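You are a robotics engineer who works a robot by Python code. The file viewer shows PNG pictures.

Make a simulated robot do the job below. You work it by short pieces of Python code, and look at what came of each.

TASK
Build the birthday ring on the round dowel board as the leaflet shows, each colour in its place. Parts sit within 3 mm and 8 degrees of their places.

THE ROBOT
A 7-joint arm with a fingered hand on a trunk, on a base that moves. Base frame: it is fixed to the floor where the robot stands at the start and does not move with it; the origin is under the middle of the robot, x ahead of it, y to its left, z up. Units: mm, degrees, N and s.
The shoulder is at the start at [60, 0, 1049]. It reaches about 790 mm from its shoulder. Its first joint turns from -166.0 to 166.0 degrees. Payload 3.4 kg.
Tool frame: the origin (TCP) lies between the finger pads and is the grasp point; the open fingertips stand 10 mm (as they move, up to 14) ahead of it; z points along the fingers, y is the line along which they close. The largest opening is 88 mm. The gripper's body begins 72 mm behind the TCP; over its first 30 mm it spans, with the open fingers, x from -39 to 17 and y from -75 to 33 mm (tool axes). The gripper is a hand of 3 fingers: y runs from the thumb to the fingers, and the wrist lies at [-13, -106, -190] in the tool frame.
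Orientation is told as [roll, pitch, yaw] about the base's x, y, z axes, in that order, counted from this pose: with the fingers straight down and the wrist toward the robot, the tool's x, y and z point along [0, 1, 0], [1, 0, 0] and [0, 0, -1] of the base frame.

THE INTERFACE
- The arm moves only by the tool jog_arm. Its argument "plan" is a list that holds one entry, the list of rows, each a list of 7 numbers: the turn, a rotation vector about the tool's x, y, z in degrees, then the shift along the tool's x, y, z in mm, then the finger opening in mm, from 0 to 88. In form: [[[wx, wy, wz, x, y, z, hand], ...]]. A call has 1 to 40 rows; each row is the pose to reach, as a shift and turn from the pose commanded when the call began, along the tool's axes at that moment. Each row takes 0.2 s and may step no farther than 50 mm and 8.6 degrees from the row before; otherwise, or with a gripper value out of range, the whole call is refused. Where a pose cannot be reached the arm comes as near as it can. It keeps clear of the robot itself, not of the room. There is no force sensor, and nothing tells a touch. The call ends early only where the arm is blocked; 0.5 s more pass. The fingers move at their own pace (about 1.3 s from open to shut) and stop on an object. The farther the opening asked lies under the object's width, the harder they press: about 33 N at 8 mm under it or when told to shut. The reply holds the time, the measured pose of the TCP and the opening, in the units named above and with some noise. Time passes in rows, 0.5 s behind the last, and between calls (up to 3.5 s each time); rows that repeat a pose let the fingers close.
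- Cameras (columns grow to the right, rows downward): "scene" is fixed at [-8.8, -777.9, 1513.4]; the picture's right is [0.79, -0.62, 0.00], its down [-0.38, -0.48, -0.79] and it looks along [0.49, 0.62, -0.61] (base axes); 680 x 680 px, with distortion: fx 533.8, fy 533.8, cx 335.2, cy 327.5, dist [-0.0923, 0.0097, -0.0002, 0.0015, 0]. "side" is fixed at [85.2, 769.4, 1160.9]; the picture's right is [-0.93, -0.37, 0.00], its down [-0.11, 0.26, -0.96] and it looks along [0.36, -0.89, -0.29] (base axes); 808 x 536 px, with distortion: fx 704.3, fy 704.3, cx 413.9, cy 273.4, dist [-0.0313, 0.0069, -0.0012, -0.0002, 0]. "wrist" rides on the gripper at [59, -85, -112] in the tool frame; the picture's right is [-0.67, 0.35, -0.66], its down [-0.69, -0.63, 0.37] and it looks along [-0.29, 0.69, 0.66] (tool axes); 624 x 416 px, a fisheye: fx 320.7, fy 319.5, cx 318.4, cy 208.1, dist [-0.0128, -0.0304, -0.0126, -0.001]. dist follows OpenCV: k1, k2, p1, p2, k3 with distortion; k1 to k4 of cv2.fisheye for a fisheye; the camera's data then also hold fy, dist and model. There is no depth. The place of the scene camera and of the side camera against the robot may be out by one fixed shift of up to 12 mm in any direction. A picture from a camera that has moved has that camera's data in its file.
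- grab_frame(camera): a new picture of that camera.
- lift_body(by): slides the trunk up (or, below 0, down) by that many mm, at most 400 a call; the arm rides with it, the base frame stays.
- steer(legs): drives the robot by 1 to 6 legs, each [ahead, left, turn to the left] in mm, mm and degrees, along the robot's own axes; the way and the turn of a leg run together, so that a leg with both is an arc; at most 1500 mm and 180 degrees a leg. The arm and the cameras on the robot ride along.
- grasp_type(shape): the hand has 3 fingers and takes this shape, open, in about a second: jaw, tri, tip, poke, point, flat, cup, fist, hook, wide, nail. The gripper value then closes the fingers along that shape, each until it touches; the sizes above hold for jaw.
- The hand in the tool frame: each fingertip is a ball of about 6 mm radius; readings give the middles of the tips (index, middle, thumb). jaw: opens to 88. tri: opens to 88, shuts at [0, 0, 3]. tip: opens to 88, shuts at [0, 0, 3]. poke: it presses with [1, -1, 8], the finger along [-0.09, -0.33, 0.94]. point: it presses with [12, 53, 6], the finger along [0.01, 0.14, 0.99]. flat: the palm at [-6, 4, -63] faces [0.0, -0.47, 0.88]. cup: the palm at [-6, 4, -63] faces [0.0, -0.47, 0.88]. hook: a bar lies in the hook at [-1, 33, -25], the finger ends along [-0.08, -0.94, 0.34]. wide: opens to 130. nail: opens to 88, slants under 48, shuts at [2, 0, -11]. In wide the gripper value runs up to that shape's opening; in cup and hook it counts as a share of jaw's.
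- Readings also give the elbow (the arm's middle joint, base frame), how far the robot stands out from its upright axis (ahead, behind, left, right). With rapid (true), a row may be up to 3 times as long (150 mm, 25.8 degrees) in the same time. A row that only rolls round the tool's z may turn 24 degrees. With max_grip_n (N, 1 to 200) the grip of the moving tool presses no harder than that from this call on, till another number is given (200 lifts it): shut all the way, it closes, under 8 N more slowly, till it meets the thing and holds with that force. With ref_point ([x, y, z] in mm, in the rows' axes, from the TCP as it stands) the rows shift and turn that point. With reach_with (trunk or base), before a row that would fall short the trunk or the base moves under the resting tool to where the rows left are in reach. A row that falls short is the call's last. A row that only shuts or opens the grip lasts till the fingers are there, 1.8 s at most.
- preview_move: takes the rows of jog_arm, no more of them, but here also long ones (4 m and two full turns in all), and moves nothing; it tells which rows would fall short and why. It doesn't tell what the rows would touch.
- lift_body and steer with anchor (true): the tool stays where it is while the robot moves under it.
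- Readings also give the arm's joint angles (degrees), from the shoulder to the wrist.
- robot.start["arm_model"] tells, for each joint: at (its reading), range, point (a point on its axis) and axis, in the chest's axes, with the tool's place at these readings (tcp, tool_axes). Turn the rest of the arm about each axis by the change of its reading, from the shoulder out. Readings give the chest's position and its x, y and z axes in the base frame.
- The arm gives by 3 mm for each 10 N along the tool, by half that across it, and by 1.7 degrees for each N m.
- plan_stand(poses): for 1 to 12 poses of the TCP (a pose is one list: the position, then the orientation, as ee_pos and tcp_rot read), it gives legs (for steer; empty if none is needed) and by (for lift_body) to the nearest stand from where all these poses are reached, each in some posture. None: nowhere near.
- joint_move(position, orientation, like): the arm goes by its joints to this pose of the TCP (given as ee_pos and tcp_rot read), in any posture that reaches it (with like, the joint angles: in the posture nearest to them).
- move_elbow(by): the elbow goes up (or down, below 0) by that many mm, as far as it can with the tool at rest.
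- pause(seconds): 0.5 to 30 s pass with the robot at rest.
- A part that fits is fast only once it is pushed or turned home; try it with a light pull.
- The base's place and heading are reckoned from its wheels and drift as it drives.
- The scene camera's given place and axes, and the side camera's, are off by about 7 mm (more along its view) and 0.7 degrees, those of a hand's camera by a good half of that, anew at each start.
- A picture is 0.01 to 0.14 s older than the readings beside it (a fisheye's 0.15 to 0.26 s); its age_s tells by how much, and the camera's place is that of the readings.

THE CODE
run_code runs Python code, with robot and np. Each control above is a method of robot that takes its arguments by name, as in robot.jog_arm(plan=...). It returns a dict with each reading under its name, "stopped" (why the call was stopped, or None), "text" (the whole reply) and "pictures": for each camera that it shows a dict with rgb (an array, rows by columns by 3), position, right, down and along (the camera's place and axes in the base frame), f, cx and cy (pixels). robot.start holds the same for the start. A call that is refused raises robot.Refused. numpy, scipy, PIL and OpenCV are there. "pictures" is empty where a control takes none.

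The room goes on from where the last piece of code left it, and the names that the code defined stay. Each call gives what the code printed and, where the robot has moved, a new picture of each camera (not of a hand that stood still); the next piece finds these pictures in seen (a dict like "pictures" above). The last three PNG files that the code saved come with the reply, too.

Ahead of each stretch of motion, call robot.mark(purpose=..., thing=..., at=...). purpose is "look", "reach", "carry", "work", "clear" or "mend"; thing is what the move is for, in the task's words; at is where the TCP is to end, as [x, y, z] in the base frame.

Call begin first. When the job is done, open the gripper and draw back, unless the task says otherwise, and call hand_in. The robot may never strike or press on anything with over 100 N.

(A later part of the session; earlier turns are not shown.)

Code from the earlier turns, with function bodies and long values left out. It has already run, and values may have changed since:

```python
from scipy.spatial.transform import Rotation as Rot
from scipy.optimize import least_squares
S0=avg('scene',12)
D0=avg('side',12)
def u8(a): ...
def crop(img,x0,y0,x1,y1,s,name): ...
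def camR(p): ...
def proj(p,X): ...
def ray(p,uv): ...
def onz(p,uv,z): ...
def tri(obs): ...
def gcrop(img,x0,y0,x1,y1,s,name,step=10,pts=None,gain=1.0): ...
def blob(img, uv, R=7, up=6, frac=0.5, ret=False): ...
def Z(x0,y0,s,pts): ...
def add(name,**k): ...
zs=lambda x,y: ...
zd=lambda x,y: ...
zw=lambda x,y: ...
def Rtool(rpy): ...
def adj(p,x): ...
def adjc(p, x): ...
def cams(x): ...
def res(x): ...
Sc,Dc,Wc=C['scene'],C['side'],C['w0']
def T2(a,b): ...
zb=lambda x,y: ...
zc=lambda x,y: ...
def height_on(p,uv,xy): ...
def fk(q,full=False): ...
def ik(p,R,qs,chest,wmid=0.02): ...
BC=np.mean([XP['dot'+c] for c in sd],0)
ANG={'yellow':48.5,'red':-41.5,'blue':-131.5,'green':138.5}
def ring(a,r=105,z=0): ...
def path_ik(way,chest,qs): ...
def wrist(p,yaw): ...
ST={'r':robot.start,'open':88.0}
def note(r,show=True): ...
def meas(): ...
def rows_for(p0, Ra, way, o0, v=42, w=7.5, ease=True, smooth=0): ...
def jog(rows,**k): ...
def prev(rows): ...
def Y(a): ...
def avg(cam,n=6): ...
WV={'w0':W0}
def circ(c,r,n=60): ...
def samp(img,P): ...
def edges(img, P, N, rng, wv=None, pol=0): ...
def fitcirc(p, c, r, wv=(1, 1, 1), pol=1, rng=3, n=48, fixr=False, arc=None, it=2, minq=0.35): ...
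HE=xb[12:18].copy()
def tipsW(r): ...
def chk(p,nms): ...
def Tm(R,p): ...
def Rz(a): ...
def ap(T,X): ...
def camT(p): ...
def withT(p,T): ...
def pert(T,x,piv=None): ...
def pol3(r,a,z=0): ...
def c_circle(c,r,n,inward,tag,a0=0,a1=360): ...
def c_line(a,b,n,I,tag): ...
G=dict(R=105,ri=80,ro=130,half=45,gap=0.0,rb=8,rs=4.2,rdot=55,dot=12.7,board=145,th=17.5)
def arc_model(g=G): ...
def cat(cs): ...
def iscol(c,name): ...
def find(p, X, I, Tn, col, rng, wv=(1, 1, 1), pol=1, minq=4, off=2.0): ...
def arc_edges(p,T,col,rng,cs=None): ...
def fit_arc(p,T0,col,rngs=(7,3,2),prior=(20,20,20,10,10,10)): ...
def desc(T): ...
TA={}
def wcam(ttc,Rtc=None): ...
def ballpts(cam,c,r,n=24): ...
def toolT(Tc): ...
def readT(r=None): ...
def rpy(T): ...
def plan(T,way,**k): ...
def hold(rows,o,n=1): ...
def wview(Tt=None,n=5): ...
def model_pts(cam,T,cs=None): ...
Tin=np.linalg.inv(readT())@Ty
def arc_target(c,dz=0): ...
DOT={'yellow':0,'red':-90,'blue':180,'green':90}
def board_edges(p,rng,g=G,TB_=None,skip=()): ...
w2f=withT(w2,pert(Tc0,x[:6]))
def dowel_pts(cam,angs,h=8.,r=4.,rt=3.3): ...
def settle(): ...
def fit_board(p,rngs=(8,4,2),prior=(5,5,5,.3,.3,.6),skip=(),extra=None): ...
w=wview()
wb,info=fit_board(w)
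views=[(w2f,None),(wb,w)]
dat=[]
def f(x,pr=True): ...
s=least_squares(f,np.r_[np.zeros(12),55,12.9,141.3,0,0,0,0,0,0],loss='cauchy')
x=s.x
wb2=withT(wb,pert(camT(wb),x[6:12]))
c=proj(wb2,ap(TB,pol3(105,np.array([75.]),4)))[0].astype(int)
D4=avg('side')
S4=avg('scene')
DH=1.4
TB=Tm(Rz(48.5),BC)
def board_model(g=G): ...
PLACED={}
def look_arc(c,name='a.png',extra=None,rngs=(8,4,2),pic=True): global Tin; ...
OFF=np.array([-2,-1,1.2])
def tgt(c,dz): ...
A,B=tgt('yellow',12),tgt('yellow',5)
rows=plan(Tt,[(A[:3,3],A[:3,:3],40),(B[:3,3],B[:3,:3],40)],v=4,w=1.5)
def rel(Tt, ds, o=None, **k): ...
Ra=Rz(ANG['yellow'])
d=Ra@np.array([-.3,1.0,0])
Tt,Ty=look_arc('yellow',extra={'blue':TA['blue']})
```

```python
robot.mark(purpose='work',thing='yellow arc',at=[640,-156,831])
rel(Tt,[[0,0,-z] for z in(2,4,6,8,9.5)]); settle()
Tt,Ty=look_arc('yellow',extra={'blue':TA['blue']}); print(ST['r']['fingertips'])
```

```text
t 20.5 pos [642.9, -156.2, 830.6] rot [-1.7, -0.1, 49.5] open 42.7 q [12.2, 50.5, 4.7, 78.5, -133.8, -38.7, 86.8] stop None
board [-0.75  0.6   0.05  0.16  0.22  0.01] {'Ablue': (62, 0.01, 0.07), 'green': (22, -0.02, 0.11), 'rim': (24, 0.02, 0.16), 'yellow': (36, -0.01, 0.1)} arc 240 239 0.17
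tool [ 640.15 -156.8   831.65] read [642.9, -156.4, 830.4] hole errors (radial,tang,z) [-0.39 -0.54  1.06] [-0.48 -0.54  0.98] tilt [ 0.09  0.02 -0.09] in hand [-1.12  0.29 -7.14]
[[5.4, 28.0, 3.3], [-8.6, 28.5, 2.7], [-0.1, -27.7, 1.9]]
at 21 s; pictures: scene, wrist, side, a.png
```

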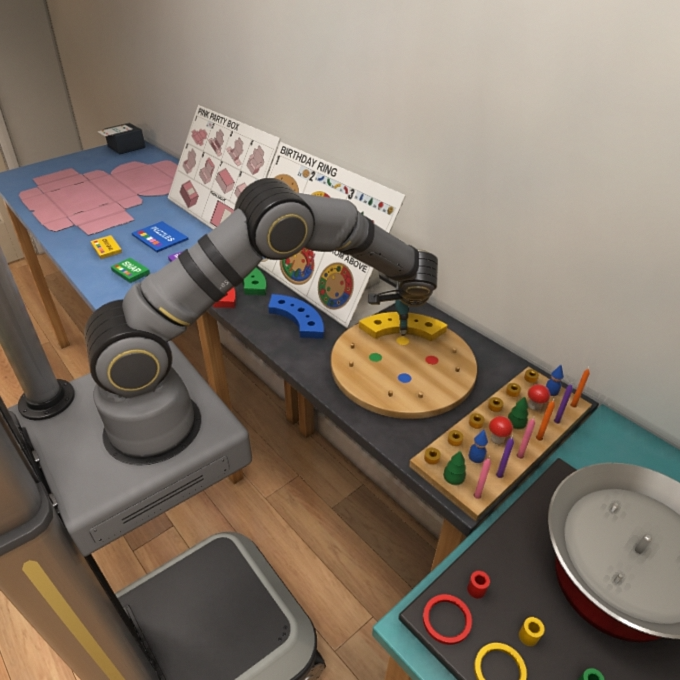

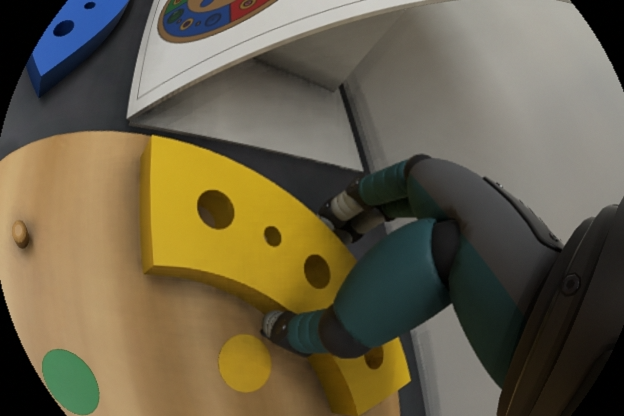

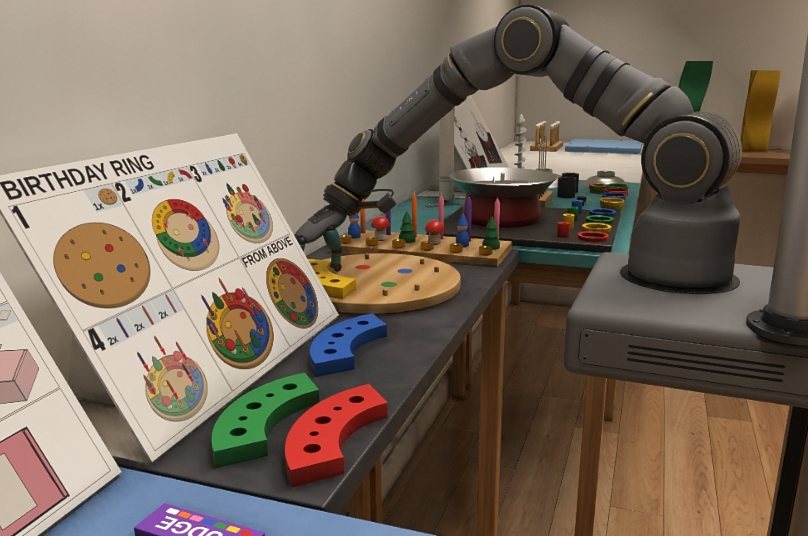

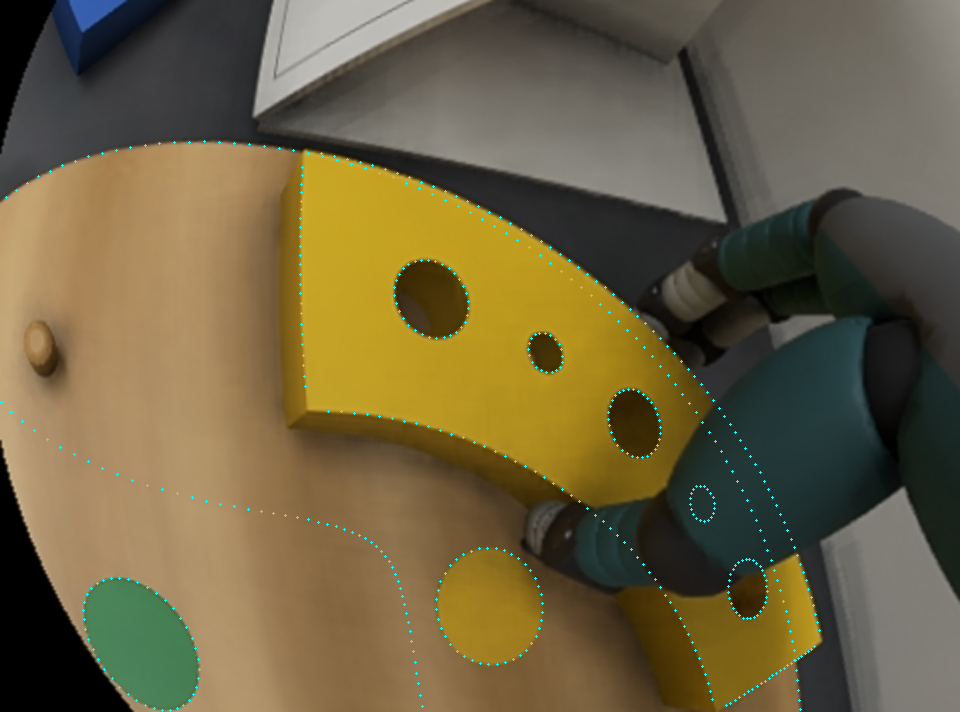

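```python
w=wview(Tt,10); WV['w5']=w
def line_depth(cam,T,pts,zs):
    out=[]
    for z in zs:
        X=ap(T,pts+[0,0,-z]); out.append(samp(cam['rgb'],proj(cam,X)[None])[0].mean(0))
    return np.array(out)
zs_=np.arange(12,24,.5)
end=c_line(pol3(80,np.array([44.72]))[0],pol3(130,np.array([44.72]))[0],30,[0,0,0],'')[0]
inn=pol3(80,np.linspace(8,25,30))
for nm,pts in(('end',end),('inner',inn)):
    v=line_depth(w,Ty,pts,zs_); print(nm,[(float(z),int(a[2]),int(a[0])) for z,a in zip(zs_,v)])
for nm,pts in(('w3 blue inner',pol3(80,np.linspace(10,40,30))),('w3 blue end',end)):
    cam=adjc(WV['w3b'],HE); T_,_=fit_arc(cam,TA['blue'],'blue'); v=line_depth(cam,T_,pts,zs_); print(nm,[(float(z),int(a[2]),int(a[0])) for z,a in zip(zs_,v)])
gcrop(w['rgb'],125,230,295,400,7,'a.png',gain=1.3)
D5=avg('side',10); gcrop(D5['rgb'],300,250,410,320,12,'b.png',gain=1.3)
# board thickness from the side and scene pictures
for cam,im,aa in((Dc,D0,np.linspace(110,160,40)),(Sc,S0,np.linspace(200,260,40))):
    pts=pol3(141.9,aa)+[BC[0],BC[1],0]
    print([(float(z),int(samp(im['rgb'],proj(cam,pts+[0,0,z])[None])[0].mean(0)[0])) for z in np.arange(797,825,1.)])
```

```text
end [(12.0, 24, 123), (12.5, 24, 121), (13.0, 23, 120), (13.5, 23, 118), (14.0, 24, 117), (14.5, 24, 116), (15.0, 25, 115), (15.5, 27, 114), (16.0, 29, 113), (16.5, 32, 113), (17.0, 35, 113), (17.5, 39, 114), (18.0, 43, 114), (18.5, 46, 115), (19.0, 49, 115), (19.5, 52, 115), (20.0, 54, 115), (20.5, 55, 114), (21.0, 55, 114), (21.5, 56, 113), (22.0, 56, 113), (22.5, 57, 114), (23.0, 57, 114), (23.5, 58, 114)]
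inner [(12.0, 13, 82), (12.5, 12, 81), (13.0, 12, 80), (13.5, 12, 79), (14.0, 12, 78), (14.5, 12, 78), (15.0, 13, 77), (15.5, 13, 76), (16.0, 14, 75), (16.5, 16, 74), (17.0, 18, 74), (17.5, 22, 74), (18.0, 25, 75), (18.5, 29, 76), (19.0, 32, 76), (19.5, 34, 77), (20.0, 36, 77), (20.5, 37, 78), (21.0, 38, 78), (21.5, 39, 79), (22.0, 39, 79), (22.5, 40, 80), (23.0, 40, 80), (23.5, 40, 81)]
w3 blue inner [(12.0, 51, 17), (12.5, 50, 16), (13.0, 50, 16), (13.5, 50, 16), (14.0, 50, 15), (14.5, 49, 15), (15.0, 48, 14), (15.5, 47, 14), (16.0, 46, 15), (16.5, 44, 15), (17.0, 43, 17), (17.5, 41, 19), (18.0, 40, 22), (18.5, 38, 25), (19.0, 37, 27), (19.5, 36, 28), (20.0, 35, 29), (20.5, 34, 29), (21.0, 34, 29), (21.5, 33, 30), (22.0, 33, 30), (22.5, 34, 30), (23.0, 34, 30), (23.5, 34, 30)]
w3 blue end [(12.0, 51, 13), (12.5, 51, 13), (13.0, 50, 13), (13.5, 50, 12), (14.0, 49, 12), (14.5, 48, 12), (15.0, 47, 12), (15.5, 45, 12), (16.0, 44, 13), (16.5, 44, 15), (17.0, 44, 19), (17.5, 44, 23), (18.0, 45, 28), (18.5, 46, 32), (19.0, 46, 36), (19.5, 45, 38), (20.0, 44, 38), (20.5, 44, 39), (21.0, 43, 39), (21.5, 43, 39), (22.0, 43, 40), (22.5, 43, 40), (23.0, 43, 40), (23.5, 44, 40)]
[(797.0, 66), (798.0, 63), (799.0, 60), (800.0, 57), (801.0, 51), (802.0, 46), (803.0, 40), (804.0, 35), (805.0, 41), (806.0, 59), (807.0, 75), (808.0, 80), (809.0, 80), (810.0, 81), (811.0, 82), (812.0, 84), (813.0, 87), (814.0, 90), (815.0, 93), (816.0, 95), (817.0, 96), (818.0, 96), (819.0, 102), (820.0, 131), (821.0, 177), (822.0, 209), (823.0, 213), (824.0, 208)]
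[(797.0, 50), (798.0, 49), (799.0, 47), (800.0, 46), (801.0, 44), (802.0, 43), (803.0, 44), (804.0, 48), (805.0, 56), (806.0, 67), (807.0, 79), (808.0, 87), (809.0, 93), (810.0, 96), (811.0, 98), (812.0, 100), (813.0, 101), (814.0, 103), (815.0, 104), (816.0, 105), (817.0, 107), (818.0, 111), (819.0, 120), (820.0, 136), (821.0, 157), (822.0, 181), (823.0, 200), (824.0, 212)]
at 21 s; pictures: a.png, b.png
```

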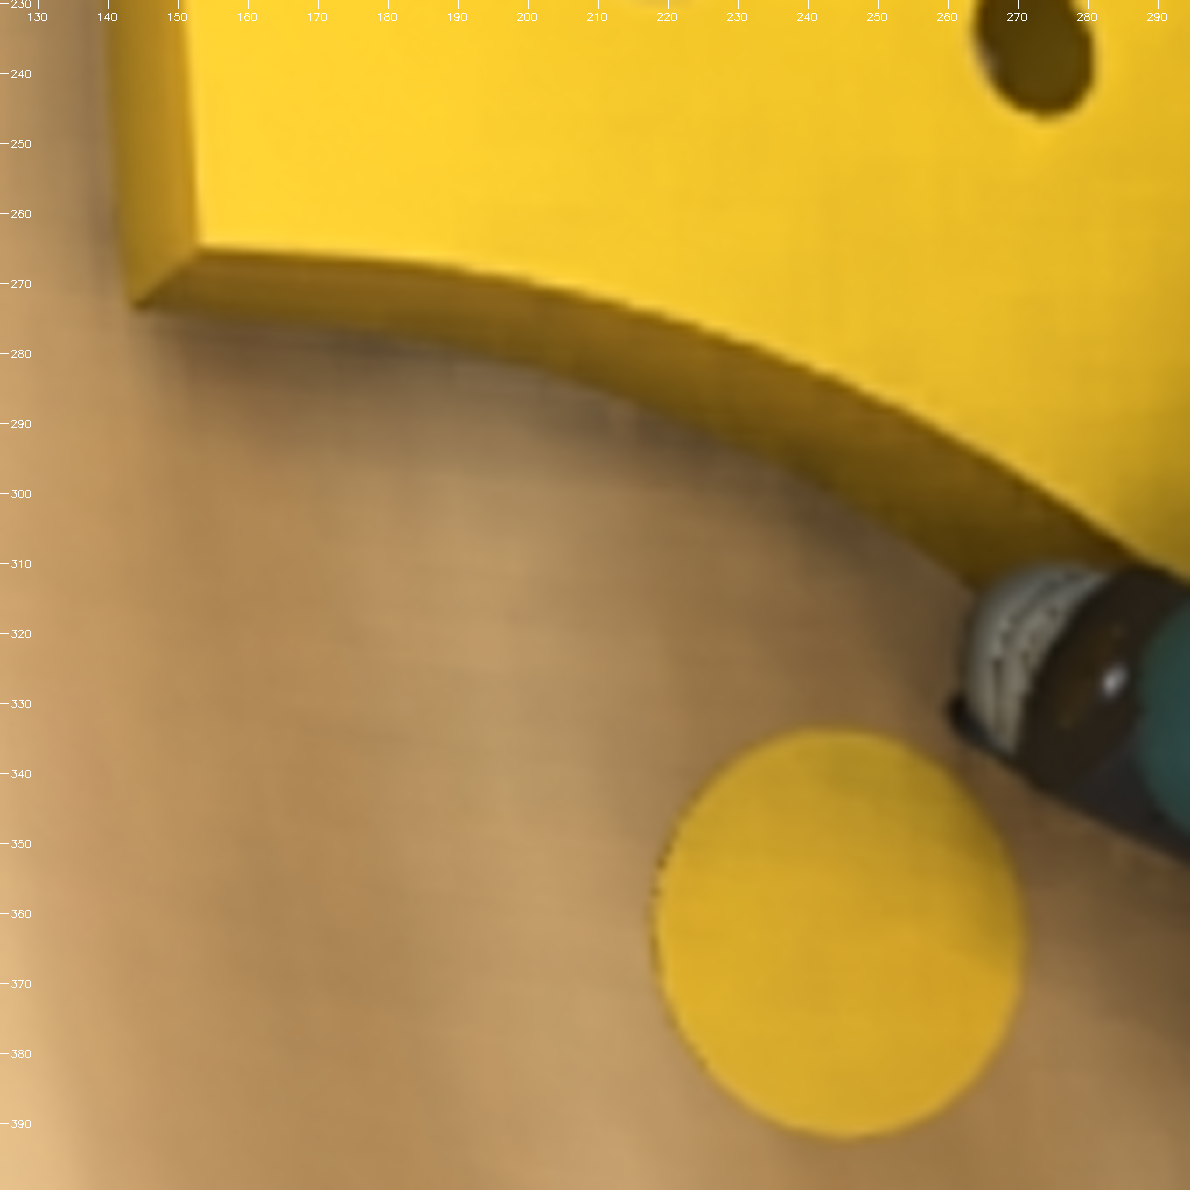

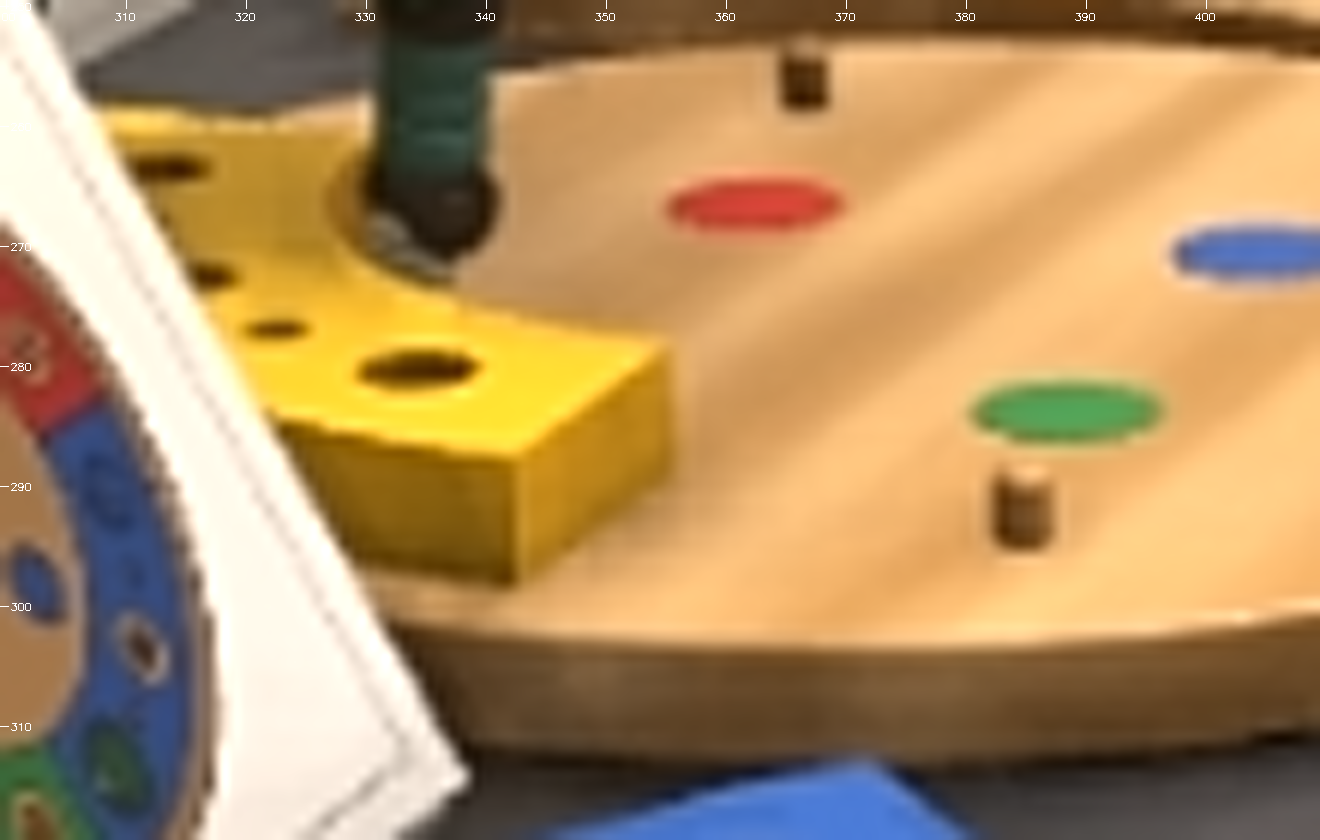

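```python
def arc_target(c,dz=0): return Tm(Rz(ANG[c]),[BC[0],BC[1],BC[2]+1.0+G['th']+dz])
rel(Tt,[[0,0,z] for z in(3,6,8,9.5)]); settle()
Tt,Ty=look_arc('yellow',extra={}); 
D6=avg('side',8); gcrop(D6['rgb'],300,250,410,320,12,'b.png',gain=1.3)
Tb_,inf=fit_arc(wview(Tt),TA['blue'],'blue'); print(desc(Tb_),inf['n'])
```

```text
t 22.3 pos [641.8, -155.3, 835.2] rot [-1.4, 0.0, 49.6] open 42.8 q [12.0, 49.6, 4.3, 78.9, -133.9, -39.2, 87.2] stop None
board [ 0.29 -0.72 -0.3   0.08  0.15 -0.1 ] {'green': (25, -0.02, 0.06), 'rim': (24, -0.02, 0.1), 'yellow': (39, -0.05, 0.07)} arc 240 236 0.17
tool [ 640.09 -157.02  836.  ] read [641.8, -155.3, 835.1] hole errors (radial,tang,z) [-0.47 -0.56  3.1 ] [-0.53 -0.56  3.17] tilt [-0.07  0.26 -0.06] in hand [-0.93  0.49 -5.9 ]
('mid', array([506.01,  21.14, 819.28]), 'rpy', array([-0.24, -0.31,  3.52])) 72
at 23 s; pictures: scene, wrist, side, a.png, b.png
```

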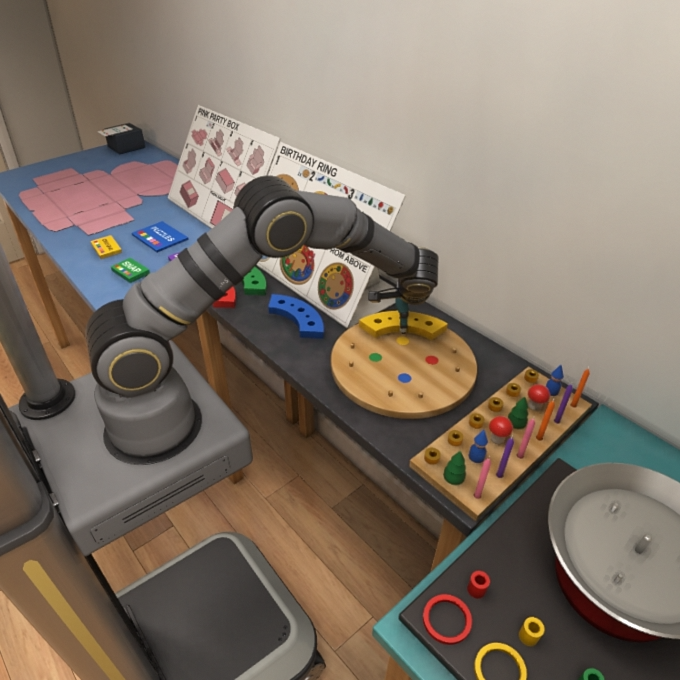

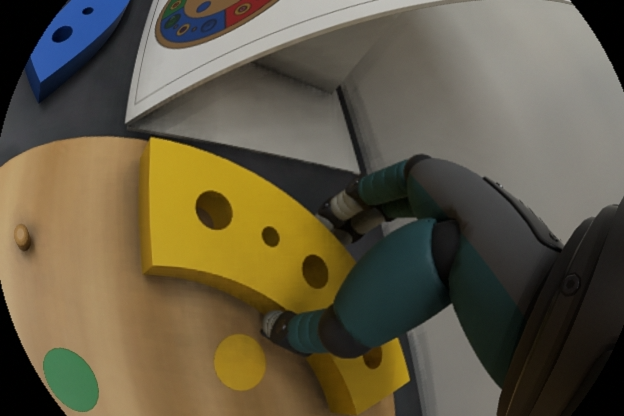

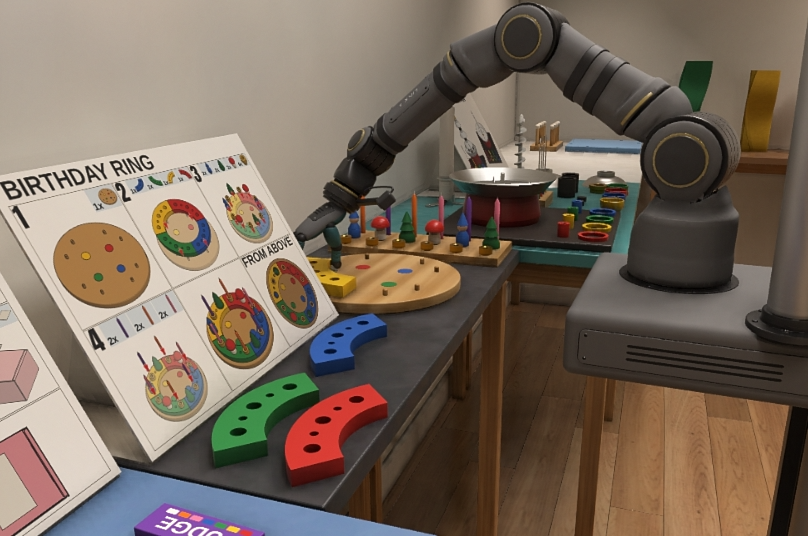

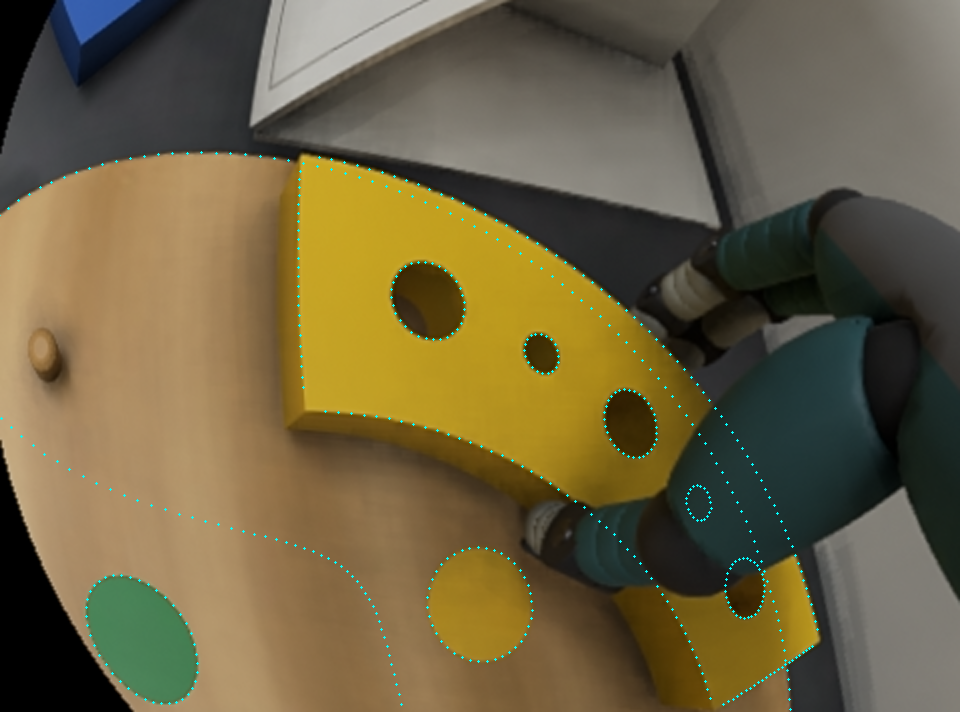

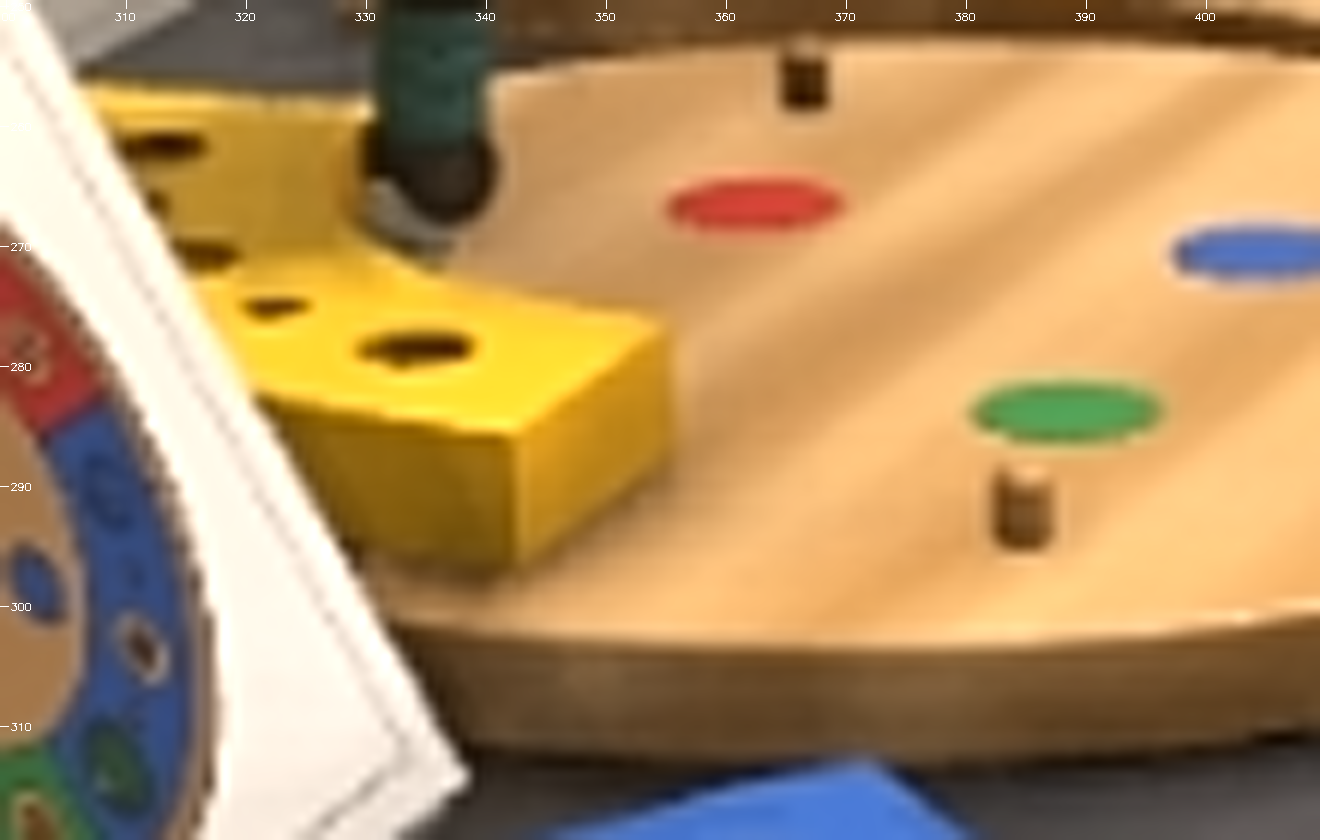

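```python
p=Tt[:3,3].copy(); R=Tt[:3,:3]
robot.mark(purpose='work',thing='yellow arc',at=[*map(float,ring(48.5+15,z=845))])
rows=plan(Tt,[(p-[0,0,3.8],R,40)],v=3); rows=hold(rows,62)
jog(rows)
T1=Tm(R,p-[0,0,3.8]); Rl=Y(49)
a=ring(48.5+15,z=858); b=ring(48.5-15,z=858)
rows=plan(T1,[(p+[0,0,20],Rl,62,14),(a,Rl,30,14)]); rows=hold(rows,0)
rows+=[r for r in rows_for(T1[:3,3],R,[(a-[0,0,z],Rl,0,1e3) for z in [8]],0,ease=False,w=1e3)][-1:]
def row_to(T0,p,R,o): return [round(float(v),3) for v in [*Rot.from_matrix(T0[:3,:3].T@R).as_rotvec(degrees=True),*(T0[:3,:3].T@(np.array(p)-T0[:3,3])),o]]
rows+=[row_to(T1,a-[0,0,z],Rl,0) for z in(12,15,18,21)]
r=jog(rows); settle(); print(r['fingertips'])
w=wview(Tm(np.eye(3),OFF)@readT()); wb,info=fit_board(w); Tt=toolT(camT(wb)); print(info,Tt[:3,3],'commanded',a-[0,0,21])
Ty2,i2=fit_arc(wb,arc_target('yellow'),'yellow'); print(desc(Ty2),i2['n'],i2['inl'])
TCMD=Tm(Rl,a-[0,0,21])
D6=avg('side',8); gcrop(D6['rgb'],300,230,410,320,12,'b.png',gain=1.3)
```

```text
t 24.2 pos [641.8, -156.3, 830.7] rot [-1.4, 0.0, 49.6] open 62.1 q [12.1, 50.0, 4.4, 79.0, -133.7, -39.0, 86.8] stop None
t 28.6 pos [622.7, -138.7, 846.3] rot [-0.3, -0.4, 49.0] open 0.2 q [10.7, 44.7, 4.3, 85.9, -131.1, -37.7, 86.6] stop None
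[[5.6, -3.4, 1.8], [-9.3, -1.1, 1.6], [-0.6, 0.7, -0.2]]
{'x': array([-0.71,  1.1 , -0.04, -0.04,  0.3 , -0.  ]), 'sd': array([0.11, 0.11, 0.12, 0.12, 0.1 , 0.06]), 'fit': {'green': (16, -0.02, 0.08), 'rim': (39, -0.0, 0.09), 'yellow': (37, -0.0, 0.07)}} [ 619.99 -138.6   847.46] commanded [ 618.17 -141.17  837.  ]
('mid', array([ 640.86, -157.12,  838.9 ]), 'rpy', array([ 0.09, -0.03, 48.45])) 236 232
at 29 s; pictures: scene, wrist, side, b.png
```

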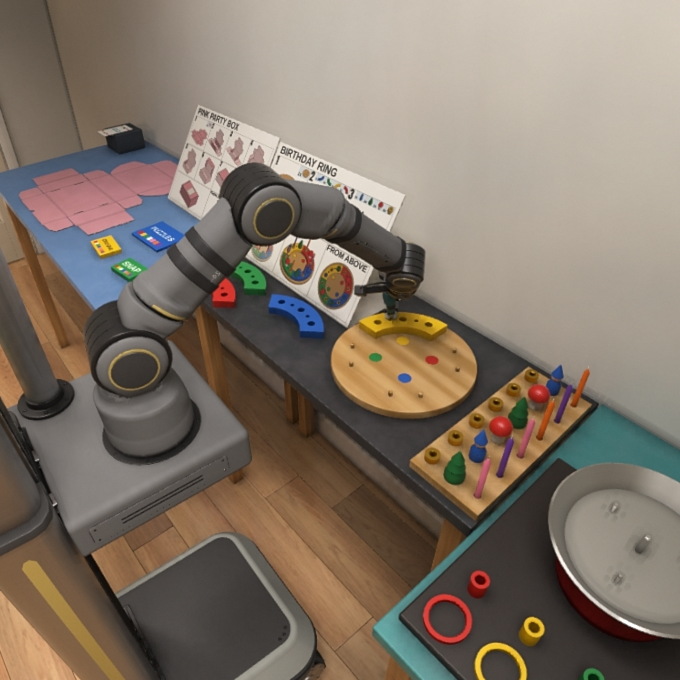

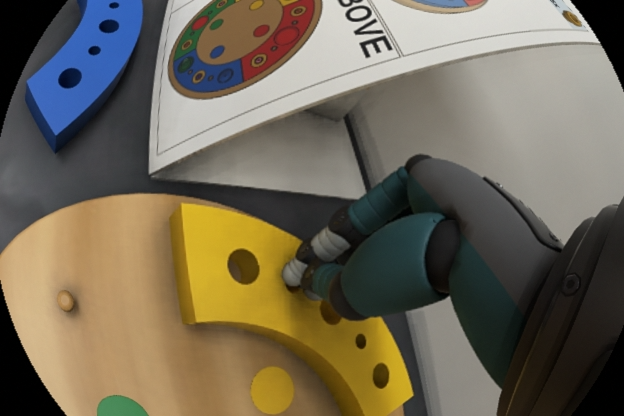

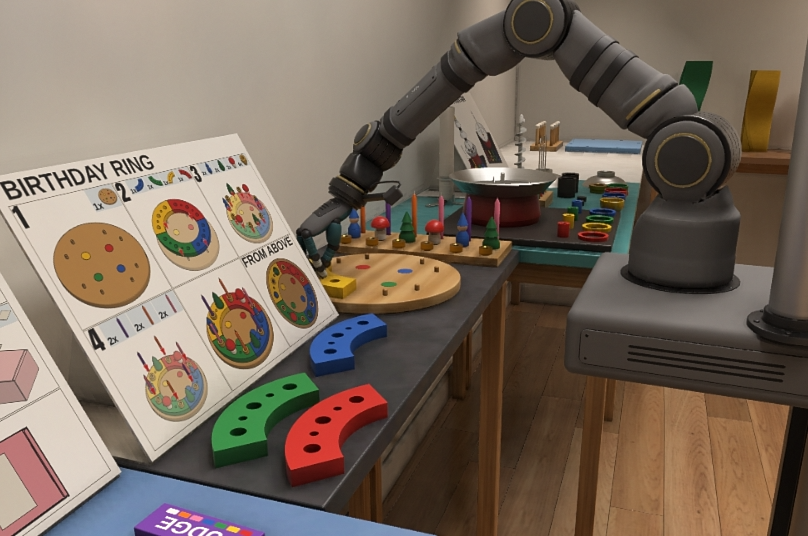

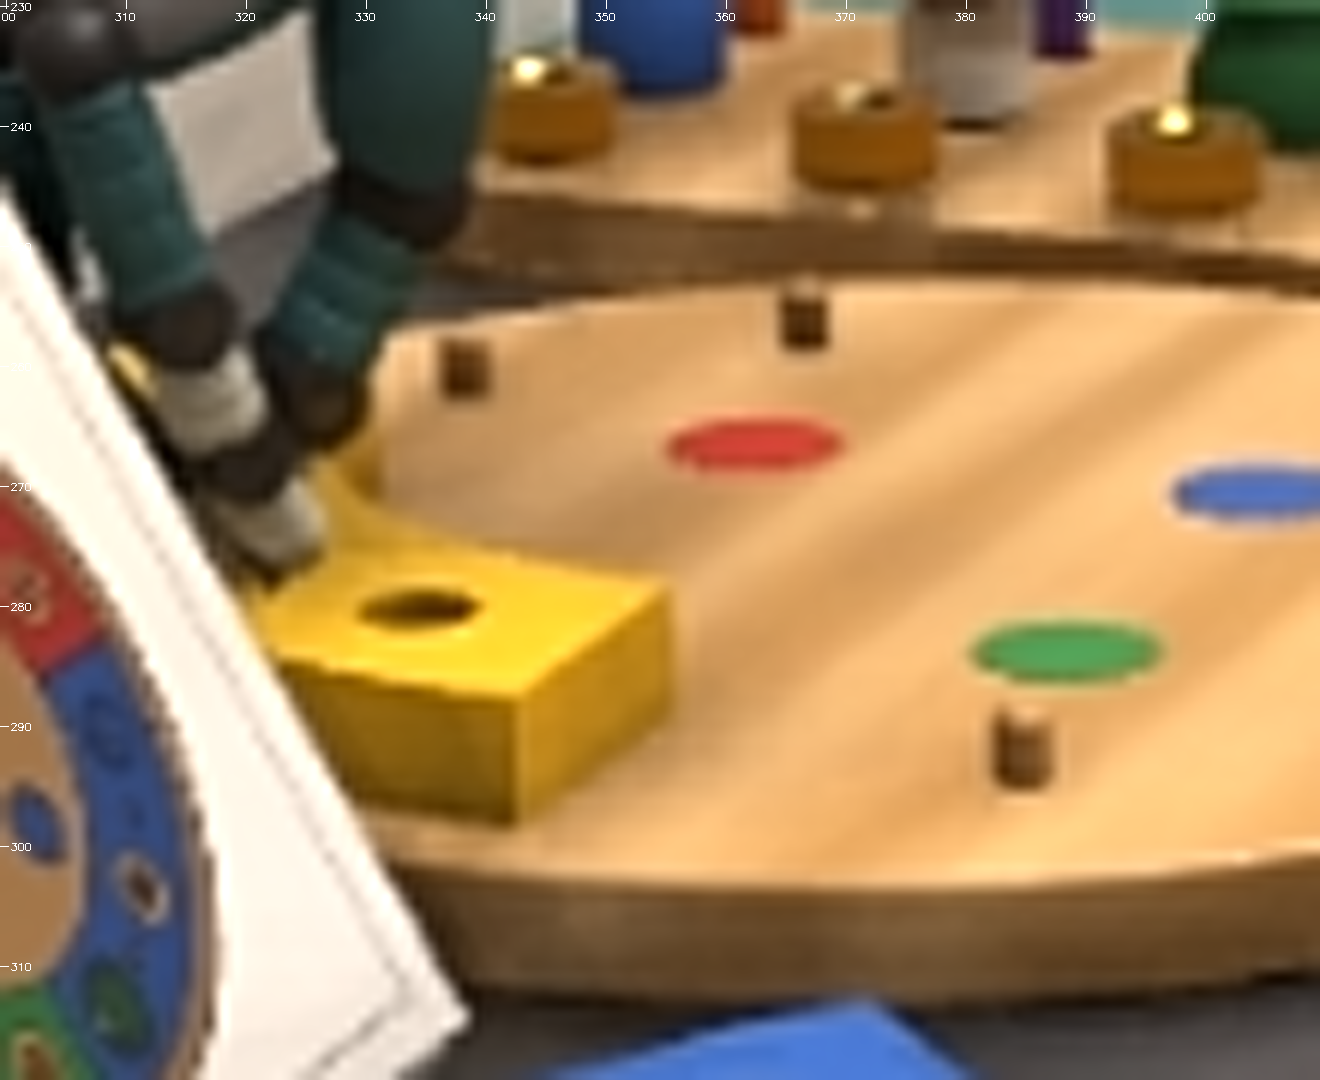

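```python
rows=[row_to(TCMD,a-[0,0,14],Rl,0),row_to(TCMD,a-[0,0,5],Rl,0),row_to(TCMD,a*.7+b*.3-[0,0,2],Rl,0),row_to(TCMD,a*.25+b*.75-[0,0,2],Rl,0)]
rows+=[row_to(TCMD,b-[0,0,z],Rl,0) for z in(5,10,14,18,21,21,21,14,5)]
g=ring(48.5,z=834.0)+Rz(48.5)@np.array([-1,0,0])
rows+=[row_to(TCMD,b*.7+g*.3+[0,0,7],Rl,20),row_to(TCMD,g+[0,0,24],Rl,45),row_to(TCMD,g+[0,0,24],Rl,64)]
rows+=[row_to(TCMD,g+[0,0,z],Rl,64) for z in(19,10,3,0)]+[row_to(TCMD,g,Rl,40)]+[row_to(TCMD,g+[0,0,z],Rl,40) for z in(1.5,3)]
r=jog(rows); settle(); print(r['fingertips'])
Tt,Ty=look_arc('yellow',extra={'blue':TA['blue']})
```

```text
t 36.1 pos [644.2, -157.9, 835.5] rot [-0.1, 0.2, 49.1] open 44.2 q [10.6, 50.5, 2.0, 77.1, -132.8, -41.5, 88.4] stop None
[[5.1, 28.6, 3.5], [-9.3, 29.1, 3.1], [0.3, -28.9, 2.0]]
board [-0.57  1.01  0.48  0.06  0.13  0.03] {'Ablue': (79, 0.01, 0.1), 'green': (25, -0.05, 0.1), 'rim': (25, -0.01, 0.1), 'yellow': (40, -0.01, 0.08)} arc 240 238 0.18
tool [ 641.63 -157.89  837.18] read [644.2, -157.9, 835.5] hole errors (radial,tang,z) [ 0.3  -0.07  2.48] [-0.13 -0.06  2.6 ] tilt [-0.13  0.16 -0.45] in hand [ 1.42  0.69 -4.15]
at 37 s; pictures: scene, wrist, side, a.png
```

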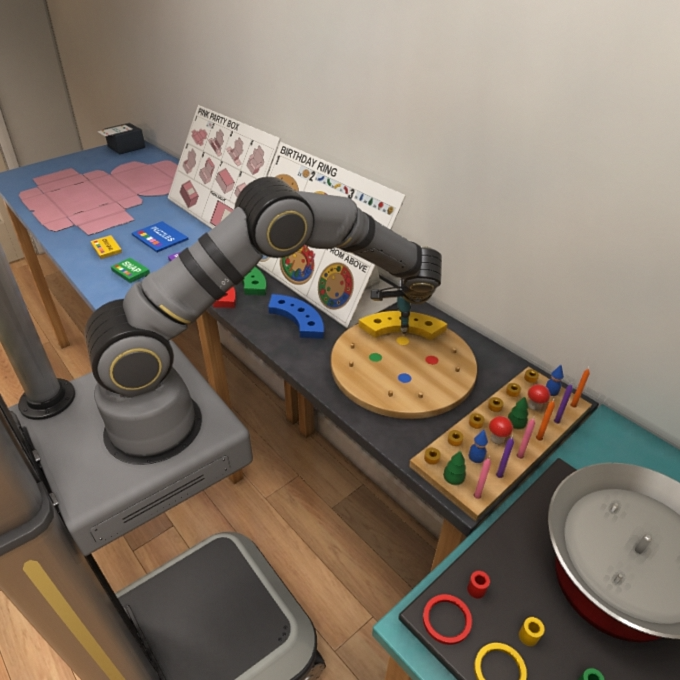

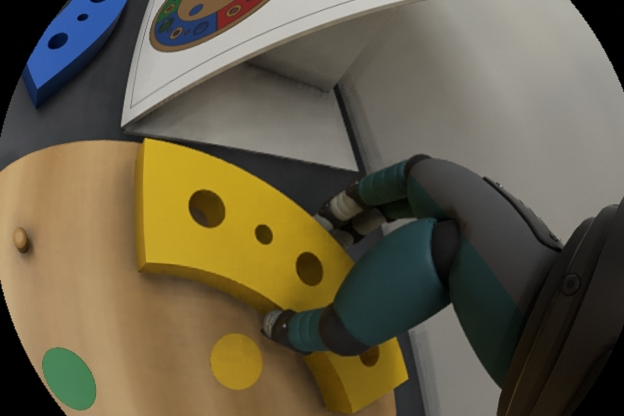

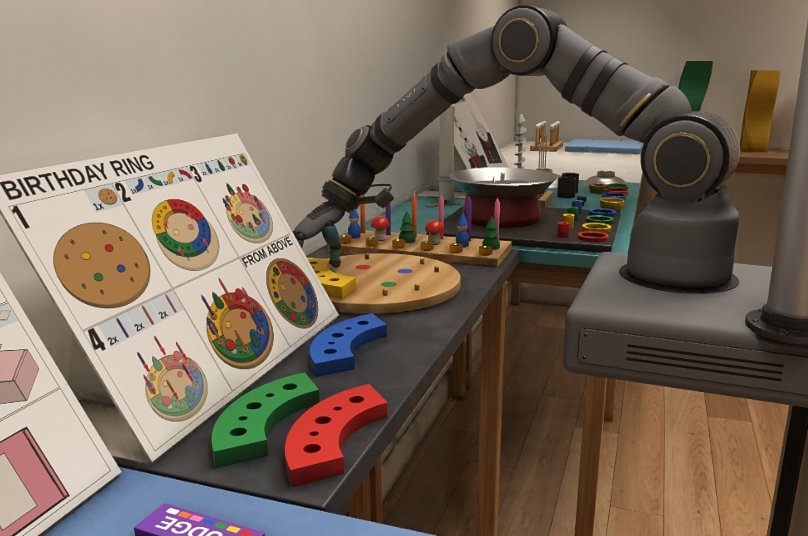

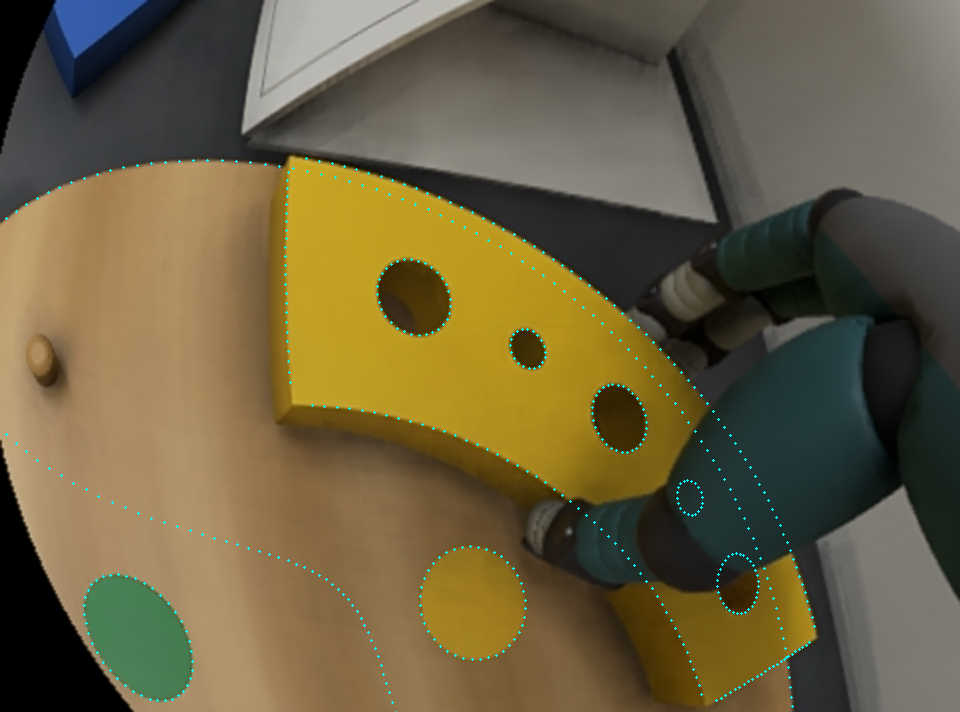

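```python
p=Tt[:3,3].copy(); R=Tt[:3,:3]
robot.mark(purpose='clear',thing='yellow arc',at=[640,-158,865])
rows=plan(Tt,[(p-[0,0,3.5],R,40)],v=3); rows=hold(rows,62); jog(rows)
PLACED['yellow']=arc_target('yellow')
T1=Tm(R,p-[0,0,3.5])
g=ap(TA['red'],[105,1.3,0])[0]
way=[(p+[0,0,25],R,64,22),((580,-185,880),Y(38),66),((480,-120,885),Y(20),66),((435,90,875),Y(8),66),(g+[0,0,31],Y(3.45),66)]
rows=plan(T1,way); t=prev(rows); print(len(rows),t)
robot.mark(purpose='reach',thing='red arc',at=[float(g[0]),float(g[1]),814.5])
def look_pick(c):
    w=wview(Tm(np.eye(3),OFF)@readT()); T,info=fit_arc(w,TA[c],c,rngs=(12,6,3,2)); print(desc(T),info['n'],info['inl'],info['rms'])
    return TA[c]@np.linalg.inv(T)@toolT(camT(w))
if 'every row is in reach' in t:
    jog(rows); settle(); Tt=look_pick('red'); print(Tt[:3,3],rpy(Tt))
```

```text
t 38.2 pos [642.8, -156.5, 832.7] rot [-0.1, 0.2, 49.1] open 63.7 q [11.9, 51.0, 4.0, 77.1, -134.4, -40.5, 88.7] stop None
16 every row is in reach
fingertips at the last pose, as now bent (base frame): [[448.0, 238.0, 844.0], [449.0, 223.0, 844.0], [373.0, 229.0, 844.0]]
t 42.6 pos [410.7, 233.0, 848.8] rot [-0.4, -0.2, 3.8] open 66.6 q [-98.2, 50.9, -49.0, 95.9, 5.9, 27.3, 59.8] stop None
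('mid', array([409.05, 230.53, 819.33]), 'rpy', array([-0.19, -0.2 ,  3.36])) 248 248 0.13
[411.39 229.66 849.88] [-0.21 -0.    3.89]
at 43 s; pictures: scene, wrist, side
```

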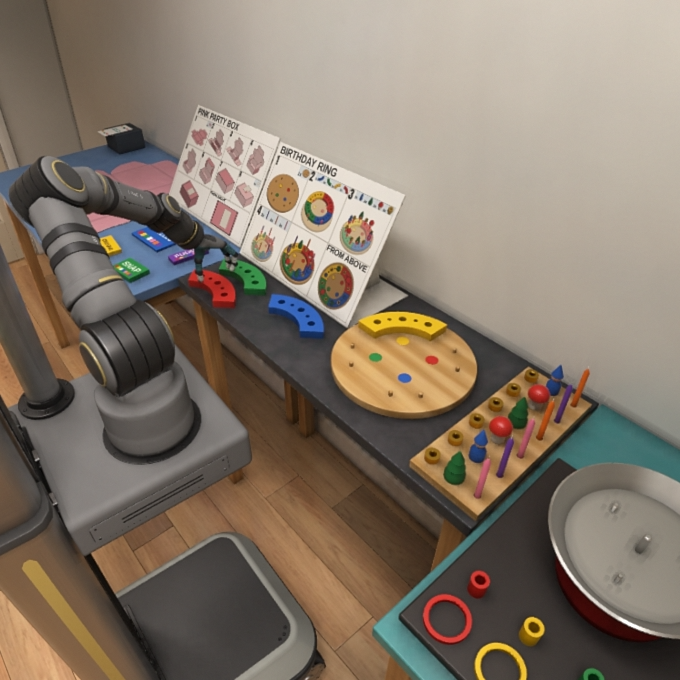

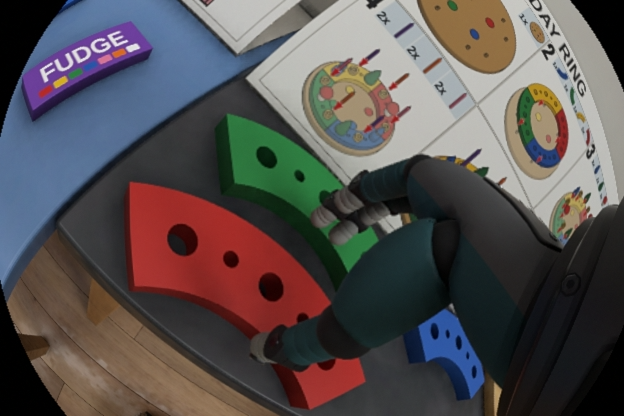

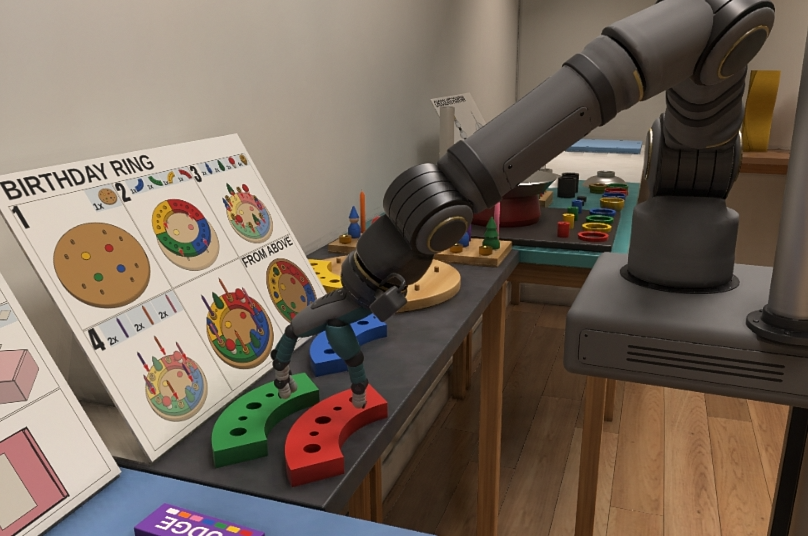

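```python
def pick_arc(c,Tt):
    global Tin
    g=ap(TA[c],[105-.3,1.3,-4.3])[0]; Rg=Y(3.45)
    rows=plan(Tt,[(g+[0,0,20],Rg,66),(g,Rg,66)],v=14); rows=hold(rows,40,1)
    r=jog(rows); print(r['fingertips'])
    Tg=Tm(Rg,g); w=wview(Tg); T,info=fit_arc(w,TA[c],c,rngs=(9,4,2)); Tin=np.linalg.inv(Tg)@T; print(desc(T),info['n'],info['inl'],ap(Tin,[105,0,0]))
    return Tg
def tgt(c,dz,dr=0): return arc_target(c,dz)@Tm(np.eye(3),[dr,0,0])@np.linalg.inv(Tin)
Tg=pick_arc('red',Tt)
A=tgt('red',25,4); p=Tg[:3,3]
way=[(p+[0,0,30],Tg[:3,:3],40,20),((425,150,875),Y(3),40),((490,-130,888),Y(-10),40),((580,-250,880),Y(-30),40),(A[:3,3],A[:3,:3],40,30)]
rows=plan(Tg,way); t=prev(rows); print(len(rows),t)
if 'every row is in reach' in t:
    robot.mark(purpose='carry',thing='red arc',at=[*map(float,tgt('red',0)[:3,3])])
    jog(rows); settle(); Tt,Ty=look_arc('red',extra={})
```

```text
t 45.5 pos [410.8, 231.6, 811.9] rot [0.3, -0.1, 3.0] open 39.4 q [-96.9, 55.8, -46.9, 95.5, 7.6, 23.6, 62.4] stop None
[[5.3, 27.8, 3.5], [-9.4, 27.8, 2.7], [0.4, -29.0, 3.2]]
('mid', array([411.5 , 229.56, 820.56]), 'rpy', array([-0.44, -0.11,  3.73])) 239 239 [[-0.23  0.34 -5.66]]
19 every row is in reach
fingertips at the last pose, as now bent (base frame): [[673.0, -322.0, 851.0], [664.0, -333.0, 851.0], [628.0, -288.0, 851.0]]
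t 49.9 pos [651.7, -308.7, 853.5] rot [0.6, 0.3, -41.8] open 42.9 q [-11.7, 48.8, -31.0, 84.3, 3.0, 20.7, 36.5] stop None
board [ 0.95 -0.65 -0.12  0.21  0.33  0.11] {'Ayellow': (113, -0.09, 0.11), 'rim': (22, 0.08, 0.13), 'yellow': (4, 0.38, 0.38)} arc 218 214 0.17
tool [ 650.65 -310.35  854.78] read [651.7, -308.7, 853.7] hole errors (radial,tang,z) [ 3.78 -4.19 21.82] [ 3.82 -4.19 21.63] tilt [0.2  0.75 0.05] in hand [-0.43 -0.27 -5.69]
at 50 s; pictures: scene, wrist, side, a.png
```

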